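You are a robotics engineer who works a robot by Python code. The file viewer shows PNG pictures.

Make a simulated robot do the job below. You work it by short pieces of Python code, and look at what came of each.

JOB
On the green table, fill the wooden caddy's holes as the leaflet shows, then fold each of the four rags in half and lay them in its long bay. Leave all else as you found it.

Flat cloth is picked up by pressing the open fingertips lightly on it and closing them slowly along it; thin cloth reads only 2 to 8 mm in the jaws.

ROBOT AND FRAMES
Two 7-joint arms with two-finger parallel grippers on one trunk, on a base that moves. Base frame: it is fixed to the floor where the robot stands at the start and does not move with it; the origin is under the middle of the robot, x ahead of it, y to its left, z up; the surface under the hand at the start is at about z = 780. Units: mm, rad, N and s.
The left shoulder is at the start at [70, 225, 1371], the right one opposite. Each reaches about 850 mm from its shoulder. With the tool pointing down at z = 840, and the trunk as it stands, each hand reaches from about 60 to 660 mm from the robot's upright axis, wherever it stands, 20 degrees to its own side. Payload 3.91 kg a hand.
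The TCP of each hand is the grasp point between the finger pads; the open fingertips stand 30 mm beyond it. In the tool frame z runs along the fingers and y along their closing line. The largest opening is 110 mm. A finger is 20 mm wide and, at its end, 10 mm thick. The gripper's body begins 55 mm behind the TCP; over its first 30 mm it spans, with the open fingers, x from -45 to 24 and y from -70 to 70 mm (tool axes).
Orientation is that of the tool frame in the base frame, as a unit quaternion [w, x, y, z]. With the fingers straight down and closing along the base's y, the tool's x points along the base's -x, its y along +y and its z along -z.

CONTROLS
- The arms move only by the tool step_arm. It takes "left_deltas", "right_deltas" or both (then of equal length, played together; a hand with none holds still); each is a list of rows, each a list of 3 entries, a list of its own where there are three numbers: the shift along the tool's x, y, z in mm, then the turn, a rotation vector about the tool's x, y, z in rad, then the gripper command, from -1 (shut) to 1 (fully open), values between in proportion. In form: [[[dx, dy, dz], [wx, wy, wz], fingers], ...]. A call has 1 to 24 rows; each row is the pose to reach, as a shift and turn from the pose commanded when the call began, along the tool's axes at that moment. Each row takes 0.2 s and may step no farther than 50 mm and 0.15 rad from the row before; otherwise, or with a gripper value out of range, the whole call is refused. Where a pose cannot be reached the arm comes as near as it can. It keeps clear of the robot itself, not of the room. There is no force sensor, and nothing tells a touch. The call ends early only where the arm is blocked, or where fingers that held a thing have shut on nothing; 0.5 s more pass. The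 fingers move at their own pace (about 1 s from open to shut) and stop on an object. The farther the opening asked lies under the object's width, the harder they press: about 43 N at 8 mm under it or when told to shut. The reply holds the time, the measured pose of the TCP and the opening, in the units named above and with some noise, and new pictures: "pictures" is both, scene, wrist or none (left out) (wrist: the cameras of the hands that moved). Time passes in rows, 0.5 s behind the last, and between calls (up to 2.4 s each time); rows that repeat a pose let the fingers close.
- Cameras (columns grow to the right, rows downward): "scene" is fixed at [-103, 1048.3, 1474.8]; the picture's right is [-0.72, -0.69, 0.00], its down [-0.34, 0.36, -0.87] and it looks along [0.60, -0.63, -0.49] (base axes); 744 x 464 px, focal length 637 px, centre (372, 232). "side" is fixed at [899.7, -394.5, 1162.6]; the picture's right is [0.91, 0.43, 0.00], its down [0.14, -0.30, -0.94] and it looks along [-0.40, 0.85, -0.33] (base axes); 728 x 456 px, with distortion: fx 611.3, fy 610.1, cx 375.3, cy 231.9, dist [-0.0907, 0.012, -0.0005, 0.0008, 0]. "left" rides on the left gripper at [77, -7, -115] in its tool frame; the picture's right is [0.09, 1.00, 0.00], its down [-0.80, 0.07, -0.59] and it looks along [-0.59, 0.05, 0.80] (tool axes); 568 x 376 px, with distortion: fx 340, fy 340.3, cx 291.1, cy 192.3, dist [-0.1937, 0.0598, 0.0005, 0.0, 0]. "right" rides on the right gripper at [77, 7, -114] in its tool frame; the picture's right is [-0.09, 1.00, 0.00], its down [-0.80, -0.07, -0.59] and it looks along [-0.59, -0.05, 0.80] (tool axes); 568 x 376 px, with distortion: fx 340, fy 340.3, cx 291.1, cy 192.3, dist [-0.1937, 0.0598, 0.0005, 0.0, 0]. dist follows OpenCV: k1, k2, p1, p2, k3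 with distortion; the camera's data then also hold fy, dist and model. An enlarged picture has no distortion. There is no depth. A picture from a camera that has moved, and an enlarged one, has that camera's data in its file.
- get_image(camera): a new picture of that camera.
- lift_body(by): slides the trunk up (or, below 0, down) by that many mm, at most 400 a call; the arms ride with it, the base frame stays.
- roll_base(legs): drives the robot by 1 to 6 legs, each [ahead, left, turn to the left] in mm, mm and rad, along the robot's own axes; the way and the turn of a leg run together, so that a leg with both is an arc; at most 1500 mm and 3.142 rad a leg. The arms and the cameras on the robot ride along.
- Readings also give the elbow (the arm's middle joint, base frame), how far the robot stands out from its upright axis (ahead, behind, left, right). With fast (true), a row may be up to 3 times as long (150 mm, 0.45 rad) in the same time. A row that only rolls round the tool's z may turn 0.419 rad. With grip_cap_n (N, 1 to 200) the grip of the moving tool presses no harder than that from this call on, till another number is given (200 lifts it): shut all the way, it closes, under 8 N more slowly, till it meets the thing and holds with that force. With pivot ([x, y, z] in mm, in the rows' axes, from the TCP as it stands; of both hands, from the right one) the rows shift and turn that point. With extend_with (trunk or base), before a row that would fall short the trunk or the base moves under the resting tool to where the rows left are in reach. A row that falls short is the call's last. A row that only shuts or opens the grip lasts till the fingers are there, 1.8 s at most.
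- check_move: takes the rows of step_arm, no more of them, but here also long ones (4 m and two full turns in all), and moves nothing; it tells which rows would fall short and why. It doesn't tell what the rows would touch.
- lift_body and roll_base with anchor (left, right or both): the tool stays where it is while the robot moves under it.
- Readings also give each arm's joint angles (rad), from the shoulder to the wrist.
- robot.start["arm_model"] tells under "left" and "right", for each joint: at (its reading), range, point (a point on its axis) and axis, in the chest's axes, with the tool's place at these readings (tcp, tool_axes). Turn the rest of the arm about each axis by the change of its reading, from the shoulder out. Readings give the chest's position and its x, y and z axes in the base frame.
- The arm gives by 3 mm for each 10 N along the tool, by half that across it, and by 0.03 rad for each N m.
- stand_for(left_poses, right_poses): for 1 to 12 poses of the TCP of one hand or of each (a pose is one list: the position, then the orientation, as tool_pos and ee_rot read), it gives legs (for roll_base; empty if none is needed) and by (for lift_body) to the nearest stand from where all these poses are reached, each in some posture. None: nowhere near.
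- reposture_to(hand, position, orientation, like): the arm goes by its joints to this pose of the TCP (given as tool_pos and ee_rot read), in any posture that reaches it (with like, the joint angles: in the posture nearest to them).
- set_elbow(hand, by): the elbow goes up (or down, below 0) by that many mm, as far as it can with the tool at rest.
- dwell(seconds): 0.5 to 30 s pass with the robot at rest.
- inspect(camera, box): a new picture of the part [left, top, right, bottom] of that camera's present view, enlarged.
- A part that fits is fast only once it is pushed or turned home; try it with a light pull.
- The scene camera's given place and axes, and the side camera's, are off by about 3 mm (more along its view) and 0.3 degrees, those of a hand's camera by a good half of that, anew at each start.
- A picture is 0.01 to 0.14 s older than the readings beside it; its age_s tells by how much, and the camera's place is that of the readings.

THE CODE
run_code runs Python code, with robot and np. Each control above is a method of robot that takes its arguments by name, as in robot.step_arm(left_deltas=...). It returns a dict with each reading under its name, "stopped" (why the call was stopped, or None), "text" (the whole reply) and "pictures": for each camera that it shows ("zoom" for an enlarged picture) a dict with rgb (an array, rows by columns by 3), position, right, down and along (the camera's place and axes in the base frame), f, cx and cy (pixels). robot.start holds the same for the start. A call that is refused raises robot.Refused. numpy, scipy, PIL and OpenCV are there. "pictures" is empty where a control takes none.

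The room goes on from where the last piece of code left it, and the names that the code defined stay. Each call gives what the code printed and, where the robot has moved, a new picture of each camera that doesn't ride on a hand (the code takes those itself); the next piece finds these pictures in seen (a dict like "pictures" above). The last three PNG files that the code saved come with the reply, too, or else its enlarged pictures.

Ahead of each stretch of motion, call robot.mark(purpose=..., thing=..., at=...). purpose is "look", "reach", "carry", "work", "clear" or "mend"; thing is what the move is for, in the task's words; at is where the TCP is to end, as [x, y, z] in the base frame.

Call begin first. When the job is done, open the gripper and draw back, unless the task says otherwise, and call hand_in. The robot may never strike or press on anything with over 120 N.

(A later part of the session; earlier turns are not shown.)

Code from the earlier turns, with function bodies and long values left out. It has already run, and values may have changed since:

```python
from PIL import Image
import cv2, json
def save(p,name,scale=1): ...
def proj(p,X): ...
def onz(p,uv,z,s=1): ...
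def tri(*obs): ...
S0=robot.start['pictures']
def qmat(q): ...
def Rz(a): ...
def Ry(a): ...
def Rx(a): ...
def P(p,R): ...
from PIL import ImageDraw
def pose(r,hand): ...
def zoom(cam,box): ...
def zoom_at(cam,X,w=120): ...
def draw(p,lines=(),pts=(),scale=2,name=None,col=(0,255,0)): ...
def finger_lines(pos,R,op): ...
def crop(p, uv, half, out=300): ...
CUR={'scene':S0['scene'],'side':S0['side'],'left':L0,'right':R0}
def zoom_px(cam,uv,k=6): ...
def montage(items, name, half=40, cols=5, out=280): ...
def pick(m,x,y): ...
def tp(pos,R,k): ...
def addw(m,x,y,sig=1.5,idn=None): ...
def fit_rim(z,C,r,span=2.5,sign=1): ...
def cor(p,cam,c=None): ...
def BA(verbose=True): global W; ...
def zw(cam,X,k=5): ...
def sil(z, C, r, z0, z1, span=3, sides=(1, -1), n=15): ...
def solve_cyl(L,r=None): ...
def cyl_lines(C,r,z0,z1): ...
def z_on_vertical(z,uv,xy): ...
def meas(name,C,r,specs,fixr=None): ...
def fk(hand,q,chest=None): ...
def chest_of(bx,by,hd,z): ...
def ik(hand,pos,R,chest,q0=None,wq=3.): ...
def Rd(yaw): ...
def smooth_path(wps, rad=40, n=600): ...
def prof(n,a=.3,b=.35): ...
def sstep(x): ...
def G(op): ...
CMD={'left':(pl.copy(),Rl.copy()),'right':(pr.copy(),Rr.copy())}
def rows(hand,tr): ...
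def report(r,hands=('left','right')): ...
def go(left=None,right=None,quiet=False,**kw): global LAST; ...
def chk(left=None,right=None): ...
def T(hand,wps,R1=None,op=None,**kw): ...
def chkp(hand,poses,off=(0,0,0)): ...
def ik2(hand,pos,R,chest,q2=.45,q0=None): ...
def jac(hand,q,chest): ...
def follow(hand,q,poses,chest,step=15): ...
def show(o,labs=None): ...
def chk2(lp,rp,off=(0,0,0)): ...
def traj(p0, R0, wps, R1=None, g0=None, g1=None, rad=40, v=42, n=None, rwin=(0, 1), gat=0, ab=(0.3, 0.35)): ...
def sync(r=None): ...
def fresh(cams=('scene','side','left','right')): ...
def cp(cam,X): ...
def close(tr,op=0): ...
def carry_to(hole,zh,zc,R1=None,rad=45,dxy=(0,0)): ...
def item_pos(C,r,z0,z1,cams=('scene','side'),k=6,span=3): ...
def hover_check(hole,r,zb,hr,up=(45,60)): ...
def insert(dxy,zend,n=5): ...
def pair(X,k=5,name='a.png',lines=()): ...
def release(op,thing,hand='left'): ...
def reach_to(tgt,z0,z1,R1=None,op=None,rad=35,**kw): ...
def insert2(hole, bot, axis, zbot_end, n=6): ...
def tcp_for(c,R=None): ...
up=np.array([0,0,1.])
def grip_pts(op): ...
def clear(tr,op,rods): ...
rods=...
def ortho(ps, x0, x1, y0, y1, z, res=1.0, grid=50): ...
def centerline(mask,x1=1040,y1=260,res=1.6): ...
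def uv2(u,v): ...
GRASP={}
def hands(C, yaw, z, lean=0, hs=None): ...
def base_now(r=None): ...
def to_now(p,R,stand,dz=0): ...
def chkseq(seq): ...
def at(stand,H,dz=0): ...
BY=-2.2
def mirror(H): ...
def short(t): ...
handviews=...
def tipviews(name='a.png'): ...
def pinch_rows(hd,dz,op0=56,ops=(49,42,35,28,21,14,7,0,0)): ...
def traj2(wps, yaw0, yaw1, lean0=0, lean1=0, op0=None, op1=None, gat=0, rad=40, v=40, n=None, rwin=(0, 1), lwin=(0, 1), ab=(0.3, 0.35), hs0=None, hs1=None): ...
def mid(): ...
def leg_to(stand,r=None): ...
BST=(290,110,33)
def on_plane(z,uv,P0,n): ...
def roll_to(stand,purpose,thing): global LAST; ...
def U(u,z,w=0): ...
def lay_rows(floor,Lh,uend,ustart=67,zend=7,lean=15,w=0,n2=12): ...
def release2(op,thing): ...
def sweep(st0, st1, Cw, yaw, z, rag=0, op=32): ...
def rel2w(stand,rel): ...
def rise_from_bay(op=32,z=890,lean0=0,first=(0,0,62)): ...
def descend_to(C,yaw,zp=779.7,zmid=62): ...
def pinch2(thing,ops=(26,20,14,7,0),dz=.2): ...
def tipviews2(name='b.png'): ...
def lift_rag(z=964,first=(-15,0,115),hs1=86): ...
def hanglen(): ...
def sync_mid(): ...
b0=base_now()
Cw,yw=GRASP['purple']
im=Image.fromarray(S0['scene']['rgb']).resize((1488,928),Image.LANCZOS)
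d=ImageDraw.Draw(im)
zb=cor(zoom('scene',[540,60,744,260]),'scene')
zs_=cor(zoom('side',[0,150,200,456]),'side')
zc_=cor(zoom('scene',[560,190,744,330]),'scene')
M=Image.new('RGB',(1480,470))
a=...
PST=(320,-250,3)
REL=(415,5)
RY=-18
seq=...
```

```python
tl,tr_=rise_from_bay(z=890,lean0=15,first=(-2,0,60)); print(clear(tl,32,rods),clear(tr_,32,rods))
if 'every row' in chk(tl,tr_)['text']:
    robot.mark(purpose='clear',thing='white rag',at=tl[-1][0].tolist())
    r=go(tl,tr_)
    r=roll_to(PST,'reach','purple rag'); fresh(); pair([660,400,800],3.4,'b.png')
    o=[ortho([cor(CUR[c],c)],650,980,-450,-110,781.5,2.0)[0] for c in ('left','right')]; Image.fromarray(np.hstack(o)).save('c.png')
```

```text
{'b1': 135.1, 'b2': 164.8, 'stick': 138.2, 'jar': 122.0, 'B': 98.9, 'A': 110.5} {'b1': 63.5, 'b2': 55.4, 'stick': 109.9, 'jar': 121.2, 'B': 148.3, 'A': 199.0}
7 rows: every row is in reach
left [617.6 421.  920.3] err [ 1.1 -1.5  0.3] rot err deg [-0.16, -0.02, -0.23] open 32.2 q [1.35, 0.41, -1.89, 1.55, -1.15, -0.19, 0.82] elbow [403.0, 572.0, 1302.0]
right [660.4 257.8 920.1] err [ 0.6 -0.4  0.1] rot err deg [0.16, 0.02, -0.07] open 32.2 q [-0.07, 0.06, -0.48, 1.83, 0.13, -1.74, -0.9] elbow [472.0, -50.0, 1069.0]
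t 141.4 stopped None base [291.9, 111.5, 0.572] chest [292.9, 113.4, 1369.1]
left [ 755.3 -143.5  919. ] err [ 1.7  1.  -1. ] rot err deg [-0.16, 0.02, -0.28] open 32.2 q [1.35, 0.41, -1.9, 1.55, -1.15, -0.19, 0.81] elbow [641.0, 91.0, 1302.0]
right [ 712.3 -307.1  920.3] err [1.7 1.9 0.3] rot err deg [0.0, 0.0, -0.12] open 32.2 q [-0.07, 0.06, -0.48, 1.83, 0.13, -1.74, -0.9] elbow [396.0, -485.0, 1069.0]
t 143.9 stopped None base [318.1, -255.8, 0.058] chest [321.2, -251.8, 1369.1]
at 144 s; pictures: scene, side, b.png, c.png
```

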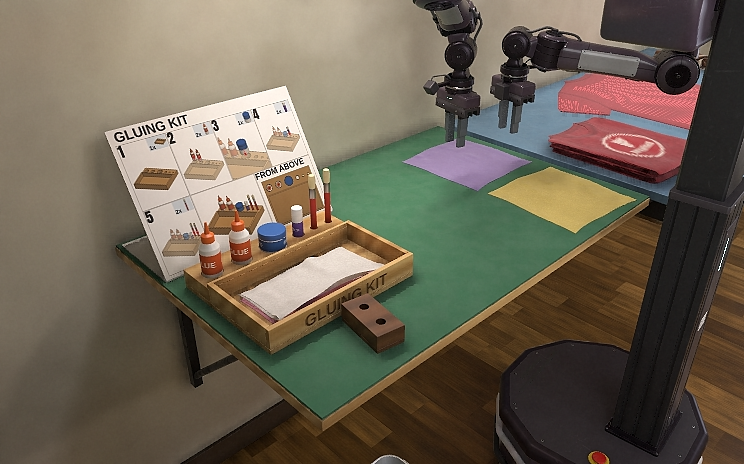

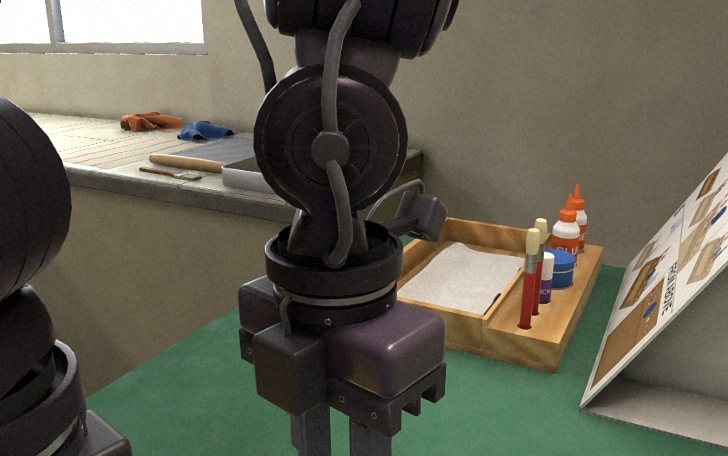

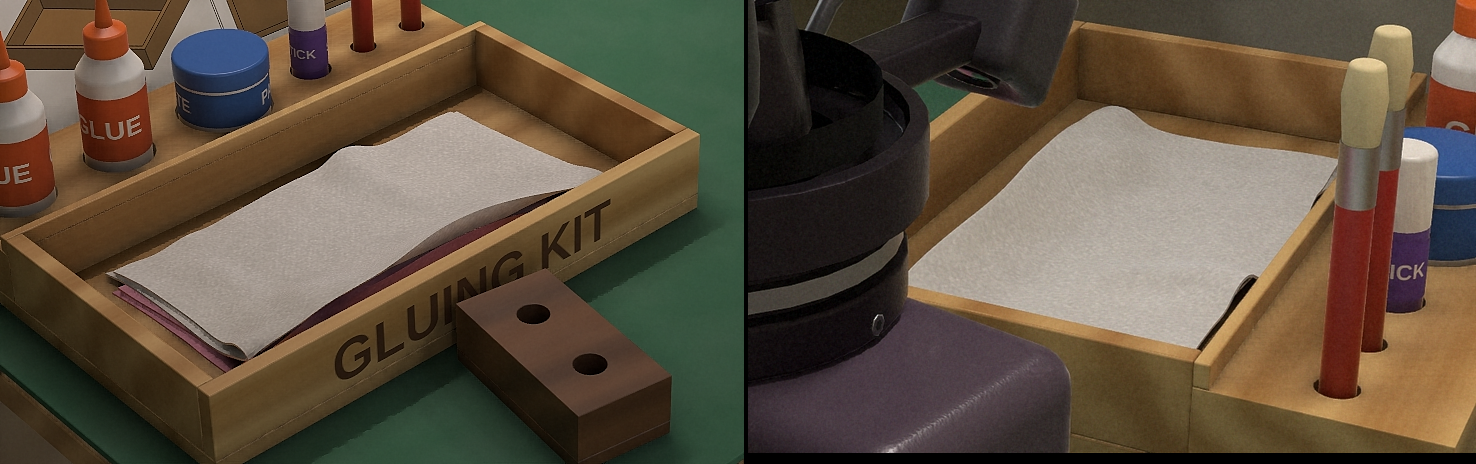

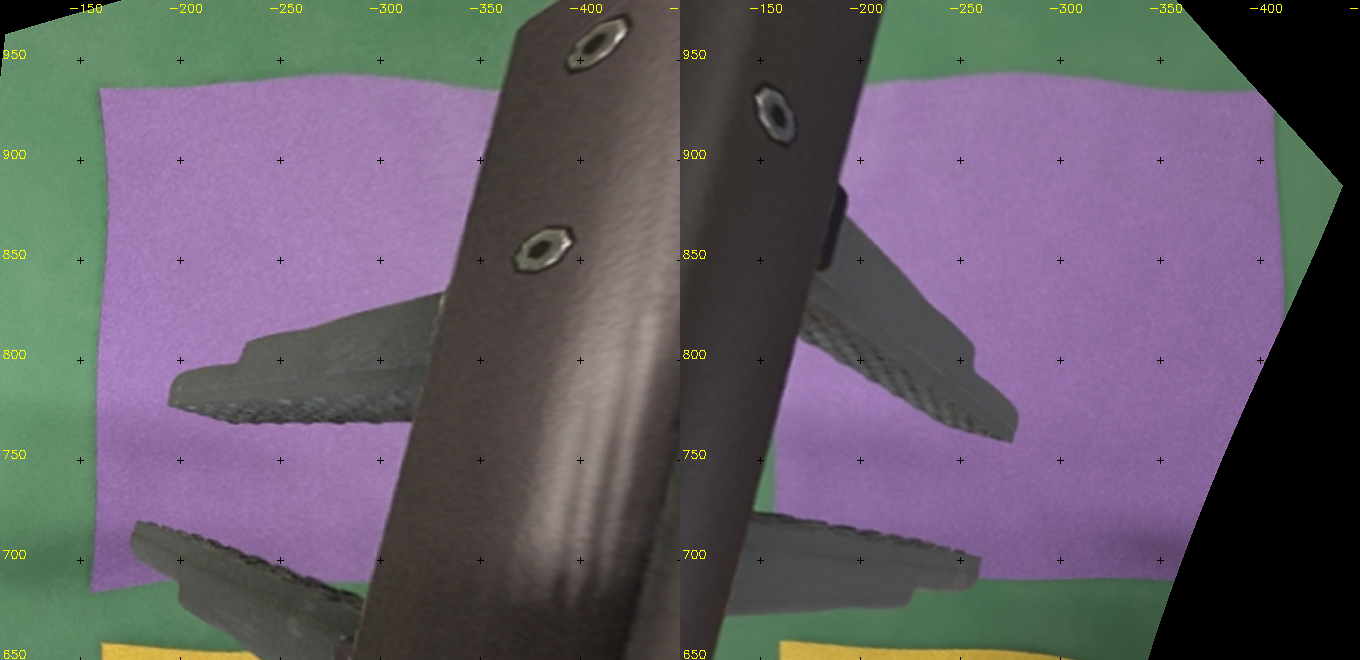

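```python
def with_pinch(tr,ops=(32,25,18,11,4,0),dz=.3):
    p,R,g=tr[-1]; return list(tr)+[(p-dz*up*(i+1)/len(ops),R,G(o)) for i,o in enumerate(ops)]
sync(); GRASP['purple']=(np.array([812.5,-285]),-0.7)
tl,tr_=descend_to(*GRASP['purple'],zp=779.6); tl=with_pinch(tl,(24,16,8,0),.2); tr_=with_pinch(tr_,(24,16,8,0),.2)
if 'every row' in chk(tl,tr_)['text']:
    robot.mark(purpose='reach',thing='purple rag',at=tl[-1][0].tolist())
    r=go(tl,tr_); fresh(); handviews(); tipviews2()
```

```text
12 rows: every row is in reach
left [ 813.9 -203.8  811.1] err [ 0.4 -3.8  1.7] rot err deg [0.16, -0.0, 0.05] open 2.2 q [1.11, -0.01, -1.92, 0.77, -1.01, -0.1, 0.77] elbow [640.0, -34.0, 1230.0]
right [ 812.  -373.2  811.1] err [ 0.5 -3.2  1.7] rot err deg [0.08, -0.24, 0.05] open 2.1 q [0.17, -0.02, -0.19, 1.25, -0.07, -1.41, -1.25] elbow [467.0, -463.0, 1077.0]
t 149.8 stopped None base [318.5, -257.7, 0.058] chest [320.4, -256.4, 1369.2]
at 150 s; pictures: scene, side, a.png, b.png
```

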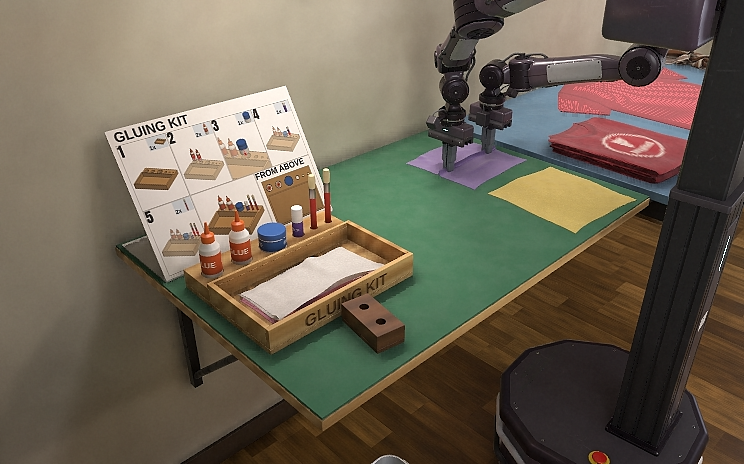

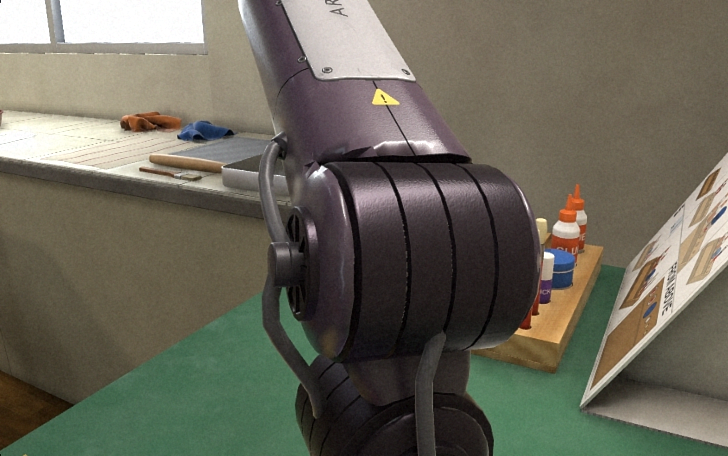

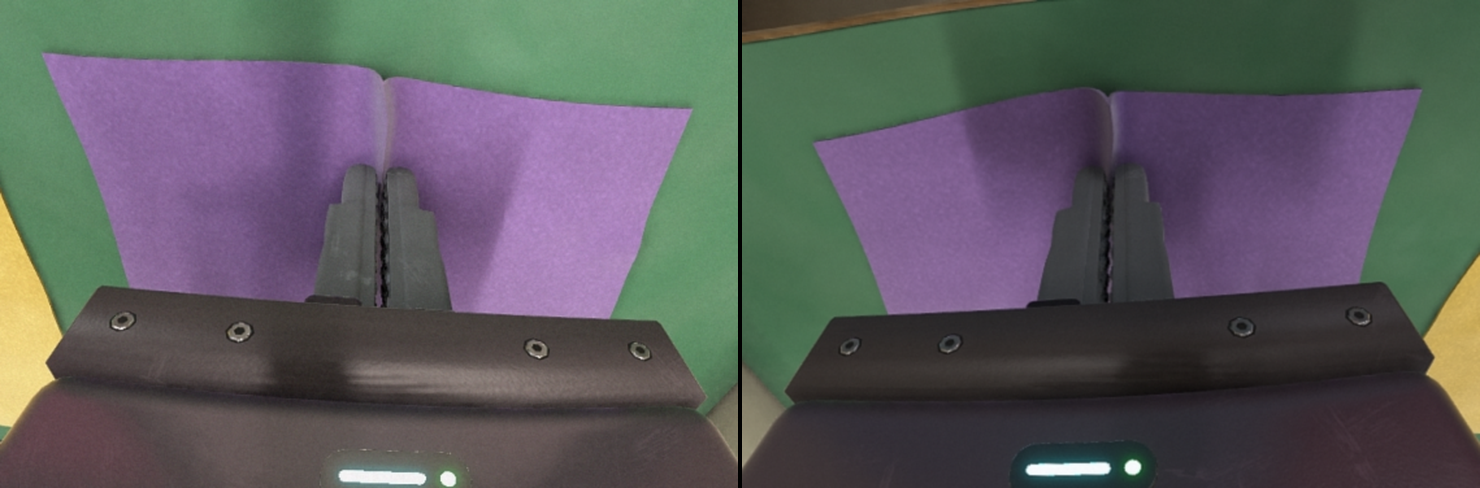

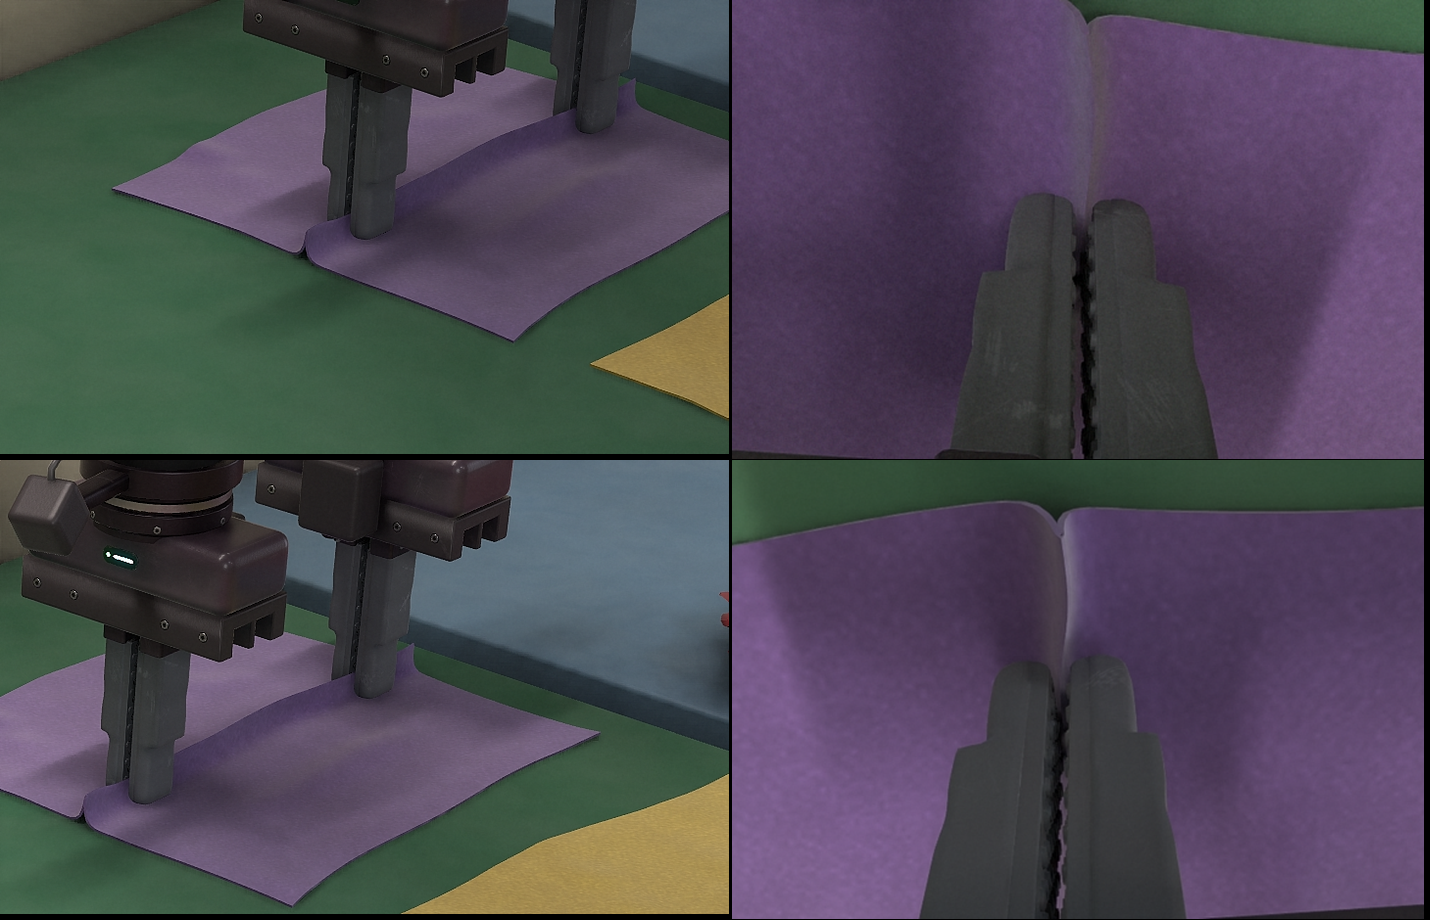

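```python
for hd in CMD: CMD[hd]=(CMD[hd][0]+[.4,-3.5,0],CMD[hd][1])
tl,tr_=lift_rag(z=966)
if 'every row' in chk(tl,tr_)['text']:
    robot.mark(purpose='work',thing='purple rag',at=tl[-1][0].tolist())
    r=go(tl,tr_); fresh(); handviews(); m,y0=mid(); zh=zw('scene',m-60*up,4); draw(zh,name='b.png',scale=1.5); print(np.linalg.norm(pose(r,'left')[0]-pose(r,'right')[0]))
    print(sweep(base_now(),BST,m[:2],y0,m[2],rag=118))
```

```text
11 rows: every row is in reach
left [ 753.8 -145.1  996.4] err [-0.5  0.4  0.4] rot err deg [-0.32, 0.04, 0.3] open 2.2 q [1.51, 0.47, -1.84, 1.71, -1.27, -0.1, 0.93] elbow [642.0, 106.0, 1346.0]
right [ 709.8 -310.9  995.8] err [-0.9  0.9 -0.2] rot err deg [-0.02, -0.16, -0.03] open 2.1 q [-0.02, 0.05, -0.47, 2.0, 0.08, -1.96, -0.86] elbow [410.0, -482.0, 1069.0]
t 152.5 stopped None base [318.5, -257.7, 0.058] chest [321.2, -255.7, 1369.3]
171.54008277950666
({'b1': 71, 'b2': 57, 'stick': 83, 'jar': 94, 'B': 136, 'A': 169, 'leaflet': 136, 'bucket': 67, 'basex': 330}, array([635.3, 340.2]), np.float64(15.000000000000043))
at 153 s; pictures: scene, side, a.png, b.png
```

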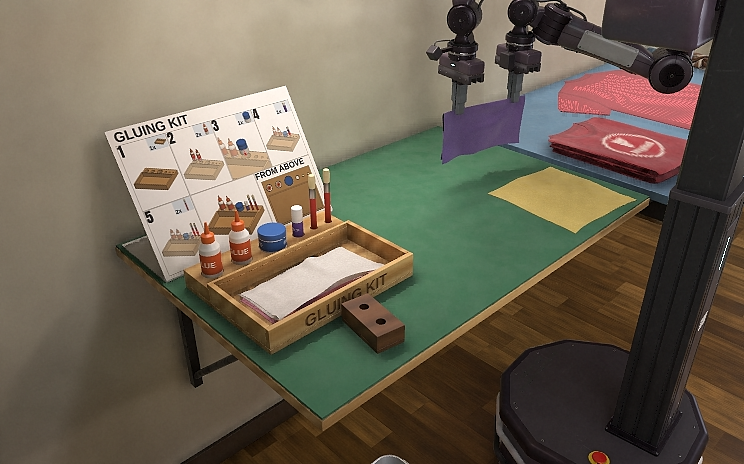

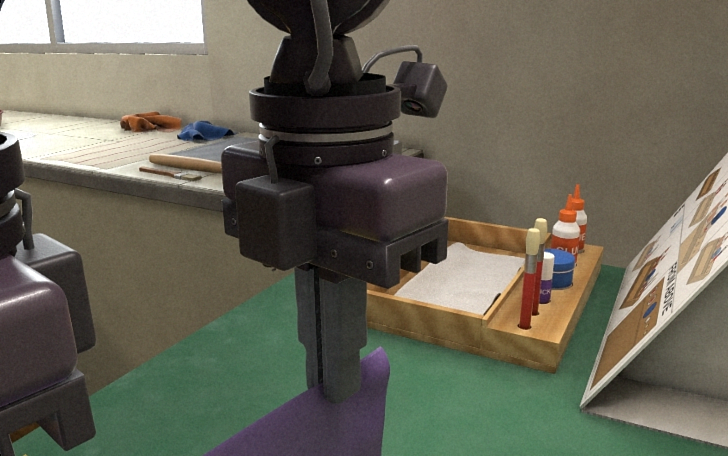

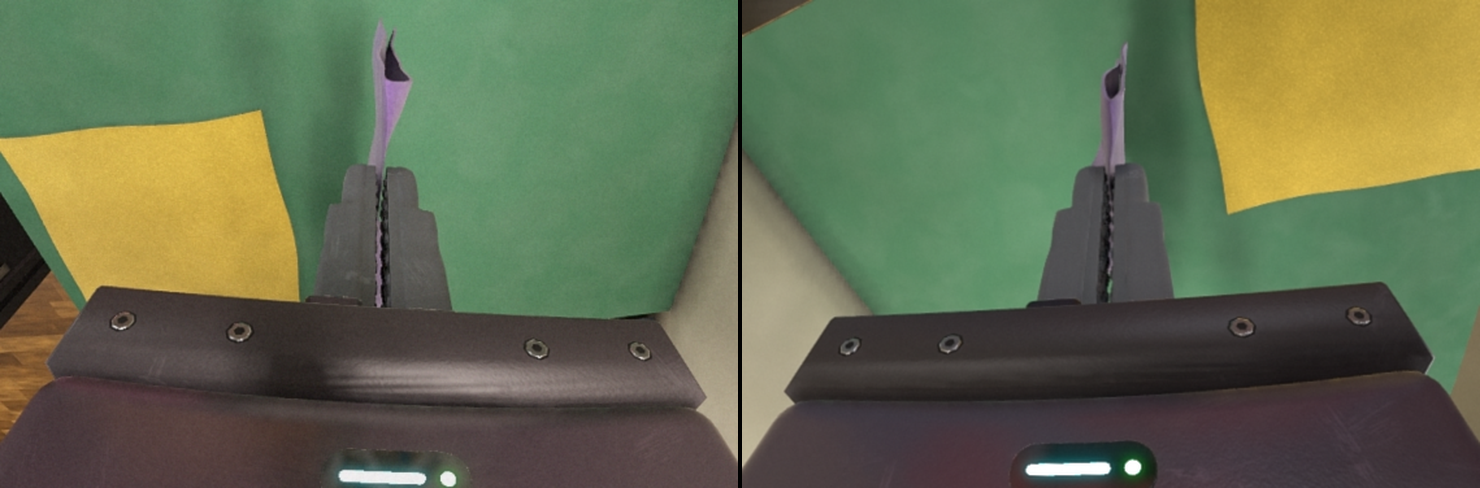

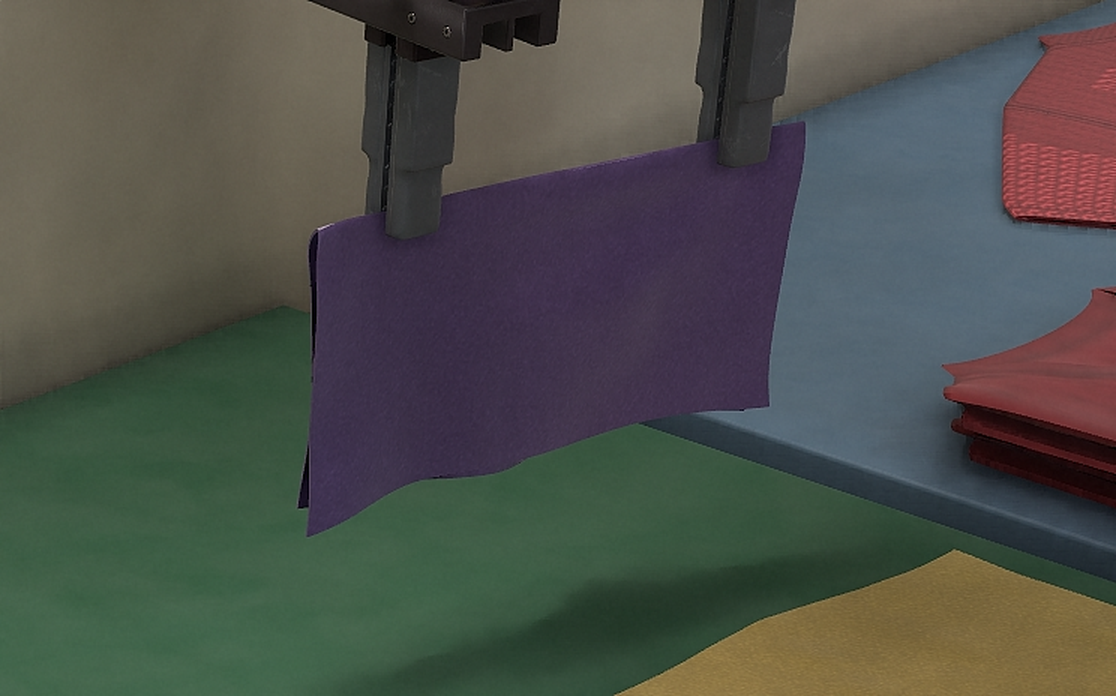

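```python
r=roll_to(BST,'carry','purple rag'); sync_mid(); HS=86
tl,tr_=lay_rows(794,114,-48,ustart=69,zend=14,w=-2)
print(len(tl),clear(tl,3,rods),clear(tr_,3,rods))
if not r['stopped'] and 'every row' in chk(tl,tr_)['text']:
    robot.mark(purpose='carry',thing='purple rag',at=tl[-1][0].tolist())
    r=go(tl,tr_); fresh(); handviews(); pair([660,400,810],3.2,'b.png')
```

```text
left [619.2 430.  996.3] err [4.4 5.7 0.3] rot err deg [0.0, 0.0, 0.39] open 2.2 q [1.51, 0.47, -1.84, 1.71, -1.28, -0.1, 0.93] elbow [402.0, 596.0, 1347.0]
right [660.  263.6 996.2] err [4.4 6.4 0.2] rot err deg [0.09, -0.07, 0.16] open 2.1 q [-0.02, 0.04, -0.47, 2.0, 0.08, -1.96, -0.86] elbow [478.0, -30.0, 1069.0]
t 156.4 stopped None base [284.9, 118.2, 0.554] chest [292.1, 126.6, 1369.3]
20 {'b1': 141.5, 'b2': 179.2, 'stick': 127.4, 'jar': 81.2, 'B': 30.8, 'A': 47.8} {'b1': 36.0, 'b2': 45.4, 'stick': 52.9, 'jar': 84.4, 'B': 110.1, 'A': 170.6}
20 rows: every row is in reach
left [607.5 486.8 837.8] err [-0.  -0.8  0.8] rot err deg [0.18, 0.28, 0.26] open 2.2 q [1.24, 0.6, -2.08, 1.54, -0.61, -0.33, 0.26] elbow [352.0, 610.0, 1278.0]
right [601.5 316.1 836.9] err [ 0.6  0.4 -0.1] rot err deg [0.1, 0.21, 0.25] open 2.1 q [0.15, 0.19, -1.09, 1.55, 0.36, -1.47, -0.26] elbow [533.0, -37.0, 1076.0]
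t 161.5 stopped None base [284.9, 118.3, 0.554] chest [291.9, 126.0, 1369.2]
at 162 s; pictures: scene, side, a.png, b.png
```

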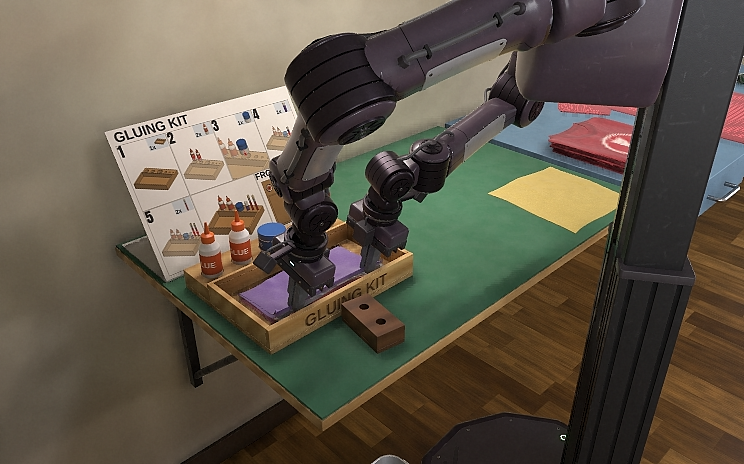

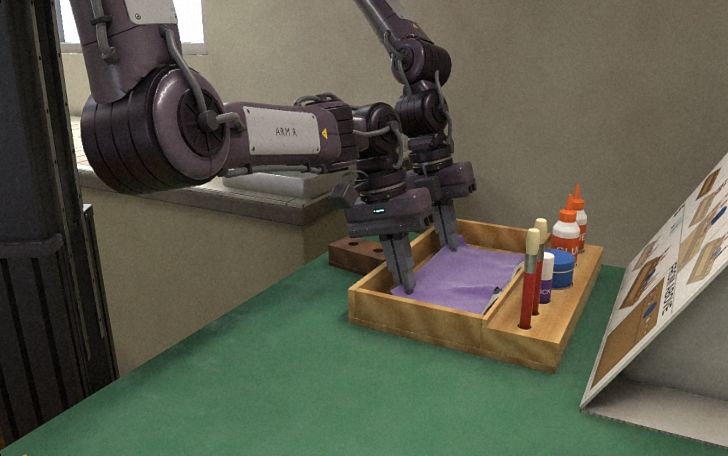

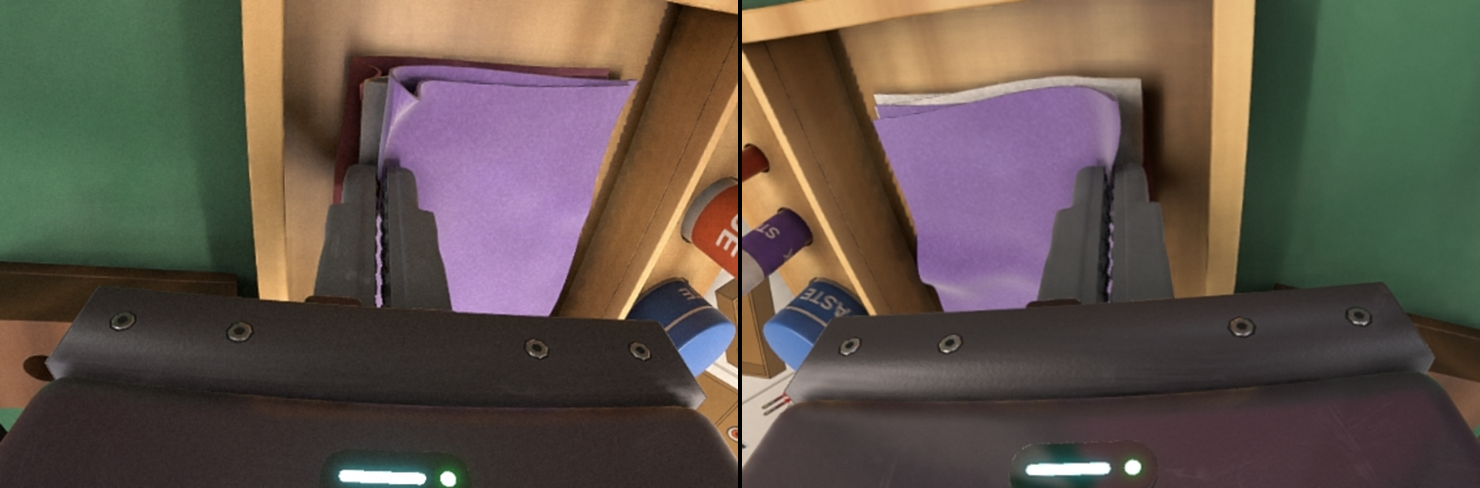

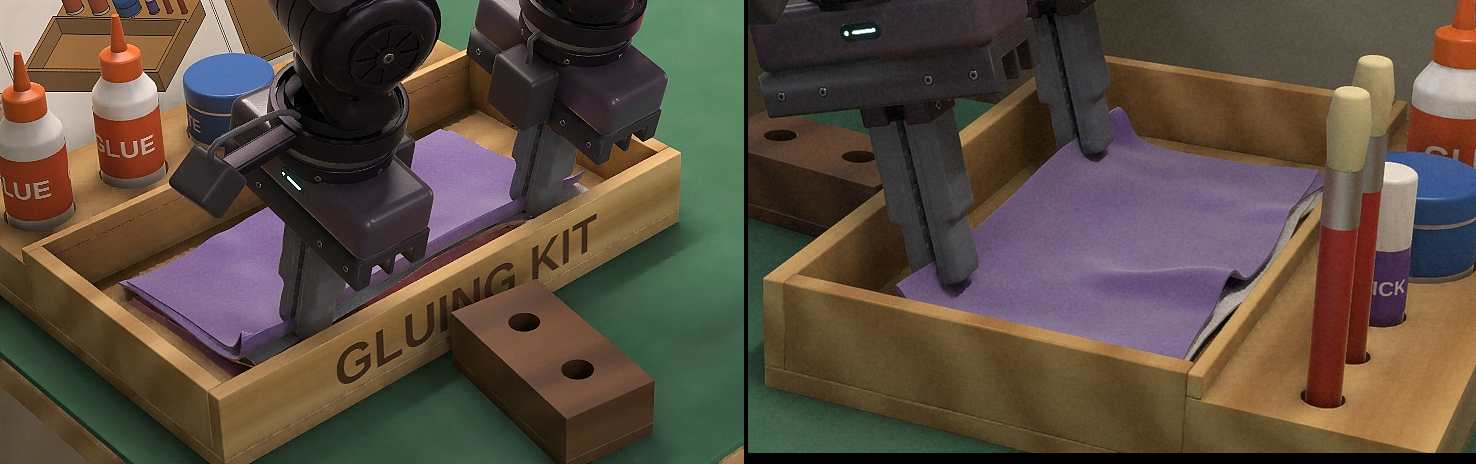

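```python
r=release2(17,'purple rag'); HS=85
YST=(165,-262,4); REL=(400,0); RY=-16; b0=base_now(); Cw,yw=GRASP['yellow']
print('empty',sweep(b0,YST,rel2w(b0,REL),RY+b0[2],880)); print('loaded',sweep(YST,BST,rel2w(YST,REL),RY+YST[2],966,rag=118))
seq=[hands(U(-46,0)[:2],BY,860),hands(rel2w(b0,REL),RY+b0[2],880),at(YST,hands(Cw,yw,830)),at(YST,hands(Cw,yw,779)),at(YST,hands(Cw+[10,0],yw,900)),at(YST,hands(rel2w(YST,REL),RY+YST[2],966)),hands(U(67,0)[:2],BY,945),hands(U(67,0)[:2],BY,905),hands(U(-46,0)[:2],BY,812,15)]
t=short(chkseq(seq)); print(t)
tl,tr_=rise_from_bay(z=880,lean0=15,first=(-2,0,55)); print(clear(tl,32,rods),clear(tr_,32,rods))
if 'every row' in t and 'every row' in chk(tl,tr_)['text']:
    robot.mark(purpose='clear',thing='purple rag',at=tl[-1][0].tolist())
    r=go(tl,tr_); fresh(); handviews(); pair([660,400,800],3.4,'b.png')
    a=np.linspace(0,2*np.pi,60); ring=[np.c_[YST[0]+262*np.cos(a),YST[1]+262*np.sin(a),np.full(60,z)] for z in (0,255)]
    draw(cor(CUR['left'],'left'),ring,name='c.png')
```

```text
left [607.1 487.5 836.9] err [-0.4 -0.1 -0.1] rot err deg [-0.16, -0.04, 0.3] open 17.3 q [1.24, 0.61, -2.08, 1.54, -0.6, -0.32, 0.25] elbow [350.0, 611.0, 1277.0]
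right [601.  316.3 837.1] err [0.1 0.6 0.1] rot err deg [0.41, -0.12, 0.29] open 17.1 q [0.16, 0.2, -1.09, 1.55, 0.37, -1.46, -0.26] elbow [535.0, -38.0, 1077.0]
t 162.5 stopped None base [284.9, 118.3, 0.554] chest [291.9, 126.0, 1369.2]
empty ({'b1': 72, 'b2': 61, 'stick': 114, 'jar': 129, 'B': 118, 'A': 143, 'leaflet': 214, 'bucket': 60, 'basex': 285}, array([ 564. , -234.1]), np.float64(-12.0))
loaded ({'b1': 112, 'b2': 102, 'stick': 131, 'jar': 135, 'B': 162, 'A': 188, 'leaflet': 196, 'bucket': 67, 'basex': 290}, array([625.5, 327.9]), 17)
every row is in reach
{'b1': 135.0, 'b2': 162.2, 'stick': 136.5, 'jar': 124.8, 'B': 107.2, 'A': 114.7} {'b1': 71.7, 'b2': 60.8, 'stick': 114.4, 'jar': 126.1, 'B': 155.3, 'A': 204.7}
7 rows: every row is in reach
left [602.6 409.8 910.4] err [ 0.6 -0.7  0.4] rot err deg [0.05, 0.25, 0.52] open 32.2 q [1.33, 0.41, -1.91, 1.61, -1.14, -0.24, 0.92] elbow [407.0, 582.0, 1295.0]
right [648.2 246.2 909.7] err [ 0.1 -0.7 -0.3] rot err deg [0.18, -0.14, 0.27] open 32.2 q [-0.15, 0.09, -0.46, 1.88, 0.08, -1.7, -0.9] elbow [453.0, -60.0, 1070.0]
t 164.5 stopped None base [284.9, 118.3, 0.554] chest [292.2, 125.3, 1369.3]
at 164 s; pictures: scene, side, a.png, b.png, c.png
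```

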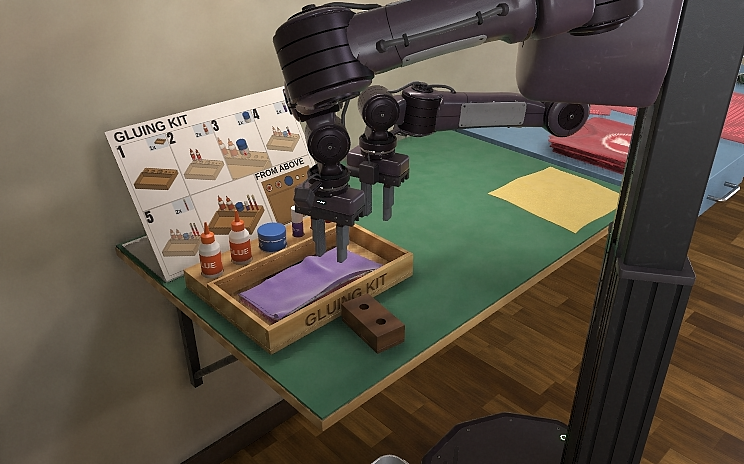

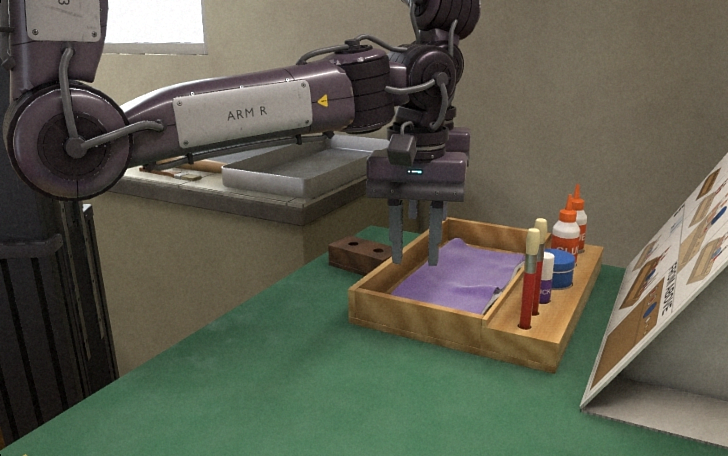

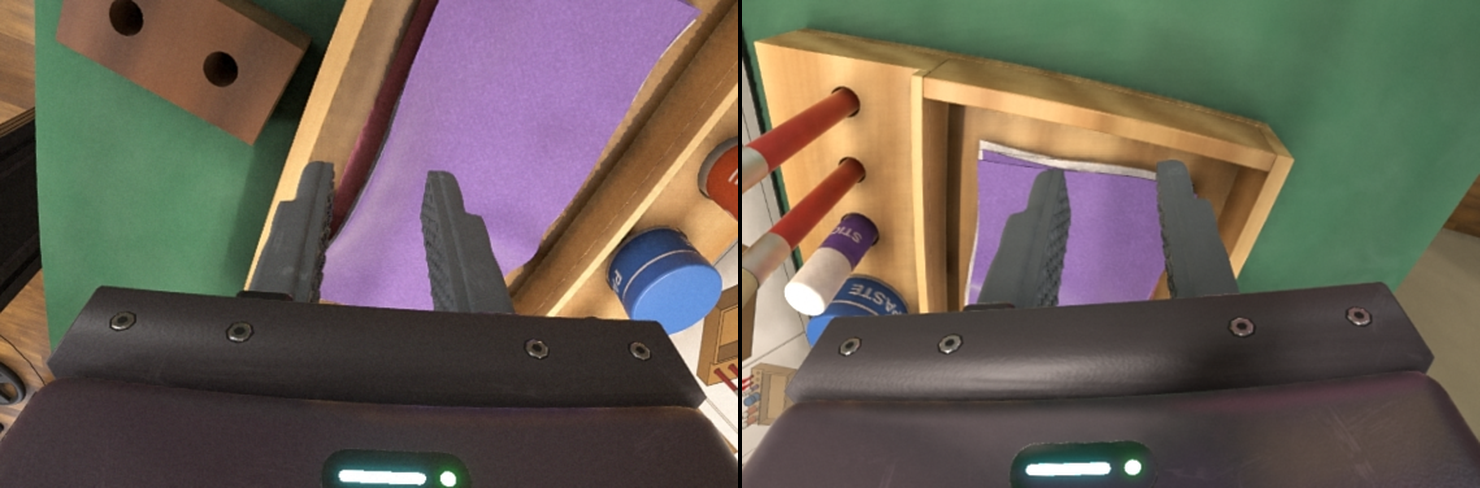

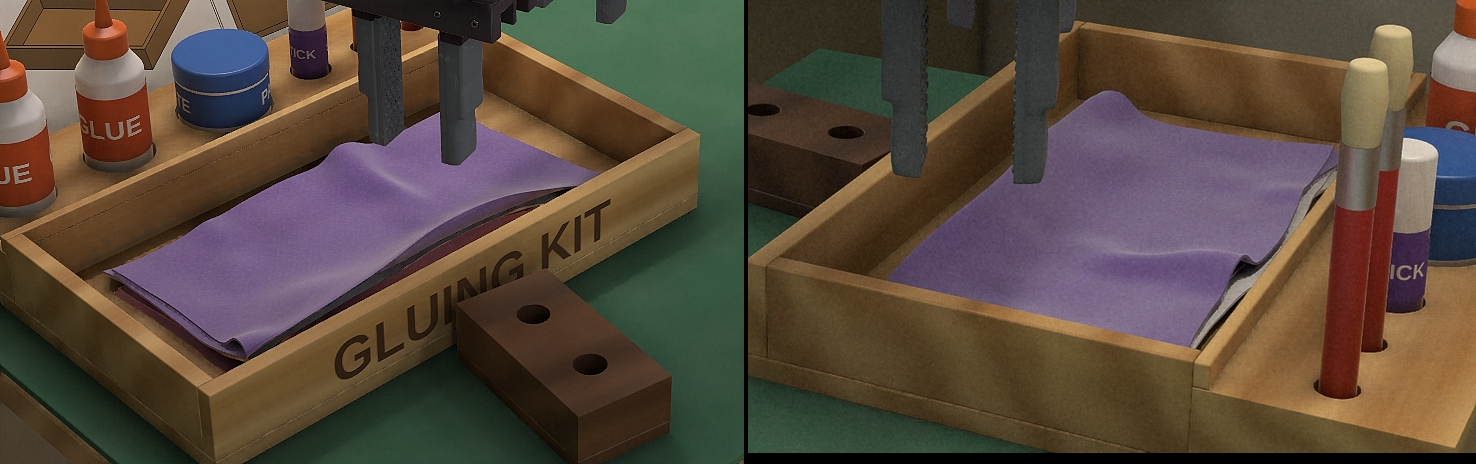

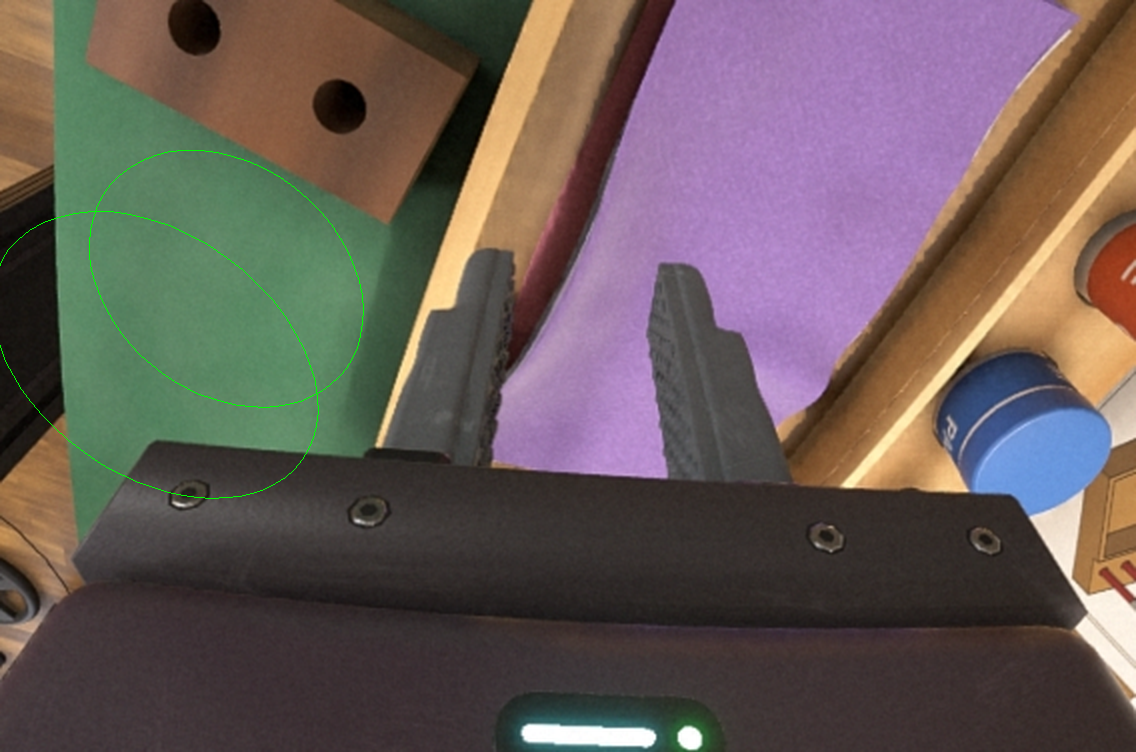

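```python
zl=cor(CUR['left'],'left')
for uv in ((10,590),(0,515),(70,588),(30,455),(70,420)): print(uv,onz(zl,uv,0,2),onz(zl,uv,200,2))
o,_=ortho([cor(S0['scene'],'scene')],-300,700,-900,100,0,.8,100); o=np.ascontiguousarray(o)
for s_,c_ in ((YST,(0,255,0)),(PST,(255,255,0)),((0,0),(255,0,0)),((215,-262),(0,255,255))): cv2.circle(o,(int((100-s_[1])*.8),int((700-s_[0])*.8)),int(262*.8),c_,1)
Image.fromarray(o).save('a.png')
```

```text
(10, 590) [ -455.5 -1526.5     0. ] [ -254.4 -1134.1   200. ]
(0, 515) [ -415.8 -1158.9     0. ] [-222.5 -838.2  200. ]
(70, 588) [ -258.5 -1417.3     0. ] [  -95.9 -1046.2   200. ]
(30, 455) [-291.1 -879.7    0. ] [-122.1 -613.5  200. ]
(70, 420) [-172.6 -717.6    0. ] [ -26.8 -483.1  200. ]
at 164 s; pictures: a.png
```

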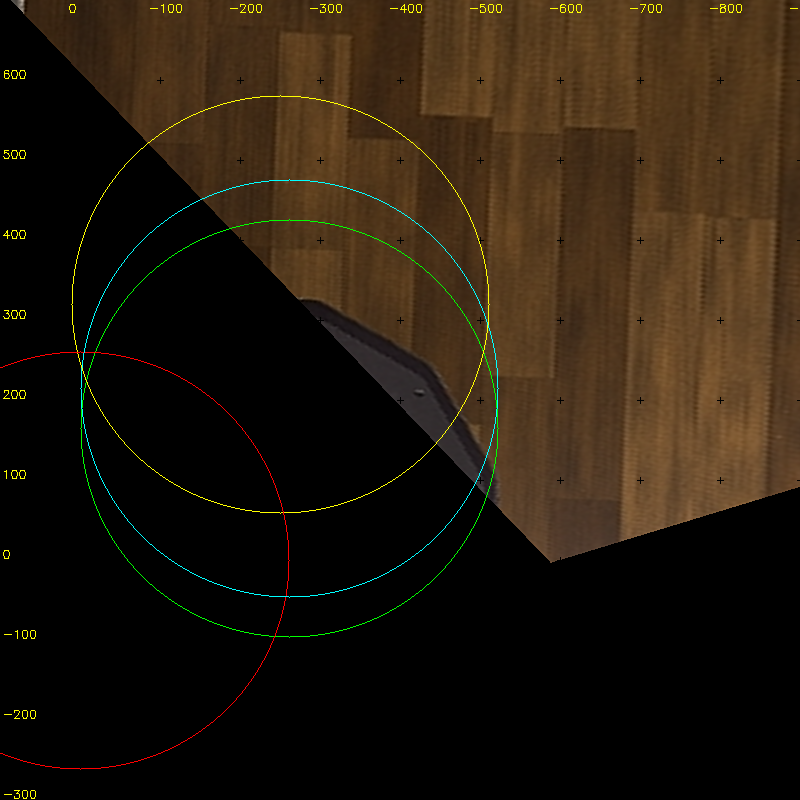

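```python
YST=(185,-260,4)
seq=[at(YST,hands(Cw,yw,830)),at(YST,hands(Cw,yw,779)),at(YST,hands(Cw+[15,0],yw,900)),at(YST,hands(rel2w(YST,REL),RY+YST[2],966))]
t=short(chkseq(seq)); print(t); m,y0=mid(); print(sweep(base_now(),YST,m[:2],y0,m[2]))
if 'every row' in t:
    r=roll_to(YST,'reach','yellow rag'); fresh()
    o=[ortho([cor(CUR[c],c)],360,690,-440,-100,781.5,2.0)[0] for c in ('left','right')]; Image.fromarray(np.hstack(o)).save('c.png')
    print(CUR['left']['position'],CUR['right']['position'])
```

```text
every row is in reach
({'b1': 72, 'b2': 61, 'stick': 114, 'jar': 128, 'B': 118, 'A': 143, 'leaflet': 211, 'bucket': 60, 'basex': 285}, array([ 584. , -232.1]), np.float64(-12.000000000000021))
left [ 611.4 -144.8  909.3] err [-2.3 -2.4 -0.7] rot err deg [0.03, 0.32, 0.51] open 32.2 q [1.33, 0.41, -1.91, 1.61, -1.14, -0.24, 0.91] elbow [512.0, 94.0, 1295.0]
right [ 579.1 -311.6  909.4] err [-2.4 -2.3 -0.6] rot err deg [-0.02, -0.16, 0.19] open 32.2 q [-0.14, 0.09, -0.46, 1.88, 0.08, -1.7, -0.9] elbow [267.0, -500.0, 1070.0]
t 167.1 stopped None base [199.2, -261.4, 0.089] chest [206.6, -259.7, 1369.2]
[ 618.7  -67.1 1023.6] [ 557.8 -386.1 1023.9]
at 167 s; pictures: scene, side, c.png
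```

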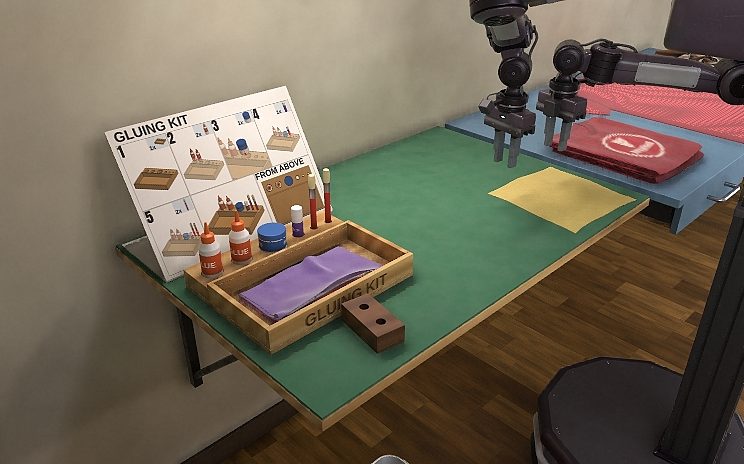

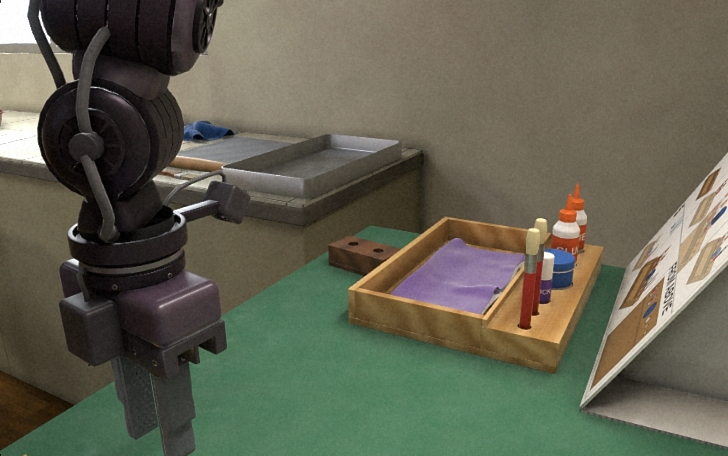

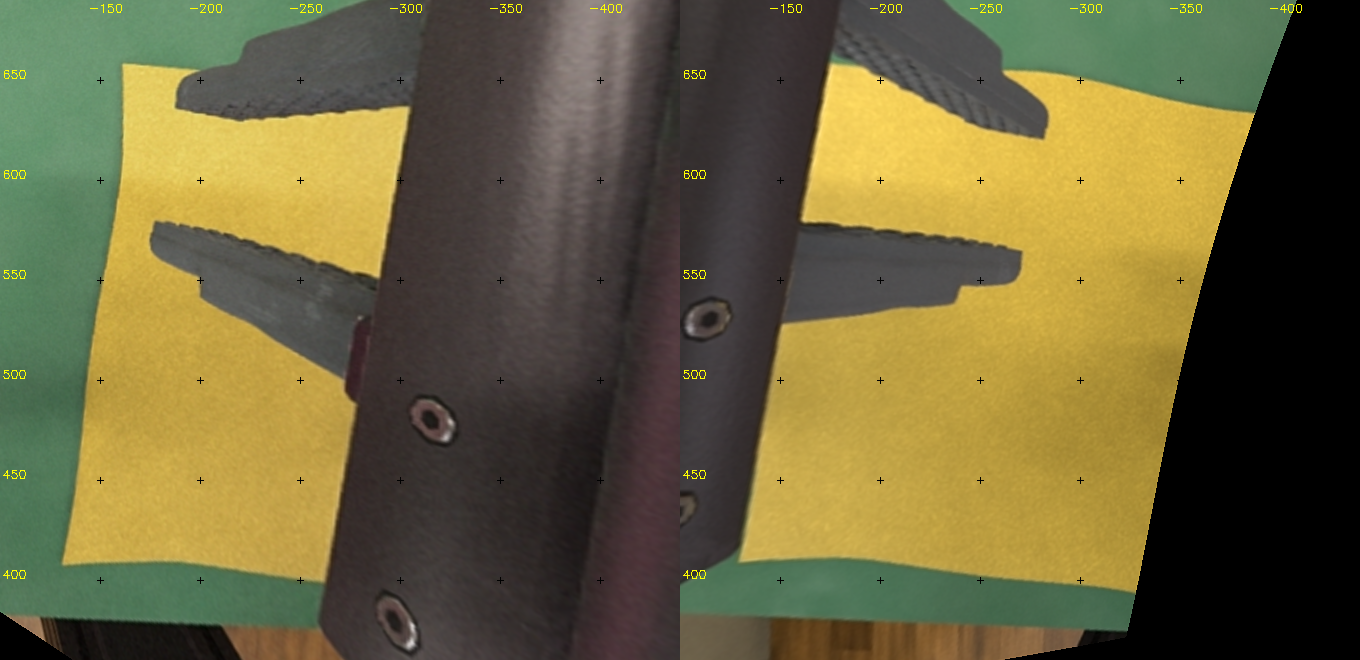

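```python
sync(); GRASP['yellow']=(np.array([523.,-272.5]),-6.6)
tl,tr_=descend_to(*GRASP['yellow'],zp=779.3,zmid=55); tl=with_pinch(tl,(24,16,8,0),.2); tr_=with_pinch(tr_,(24,16,8,0),.2)
if 'every row' in chk(tl,tr_)['text']:
    robot.mark(purpose='reach',thing='yellow rag',at=tl[-1][0].tolist())
    r=go(tl,tr_); fresh(); handviews(); tipviews2()
```

```text
11 rows: every row is in reach
left [ 531.  -191.3  811.3] err [-1.8 -3.2  2.2] rot err deg [0.25, 0.07, -0.05] open 2.2 q [1.09, 0.28, -2.02, 1.52, -0.97, -0.43, 1.01] elbow [500.0, 54.0, 1226.0]
right [ 512.  -359.3  811.2] err [-1.2 -2.4  2.1] rot err deg [0.4, -0.1, 0.28] open 2.2 q [-0.38, 0.15, -0.38, 1.8, 0.03, -1.38, -0.98] elbow [201.0, -528.0, 1085.0]
t 176.5 stopped None base [199.7, -263.3, 0.087] chest [203.3, -263.7, 1368.6]
at 177 s; pictures: scene, side, a.png, b.png
```

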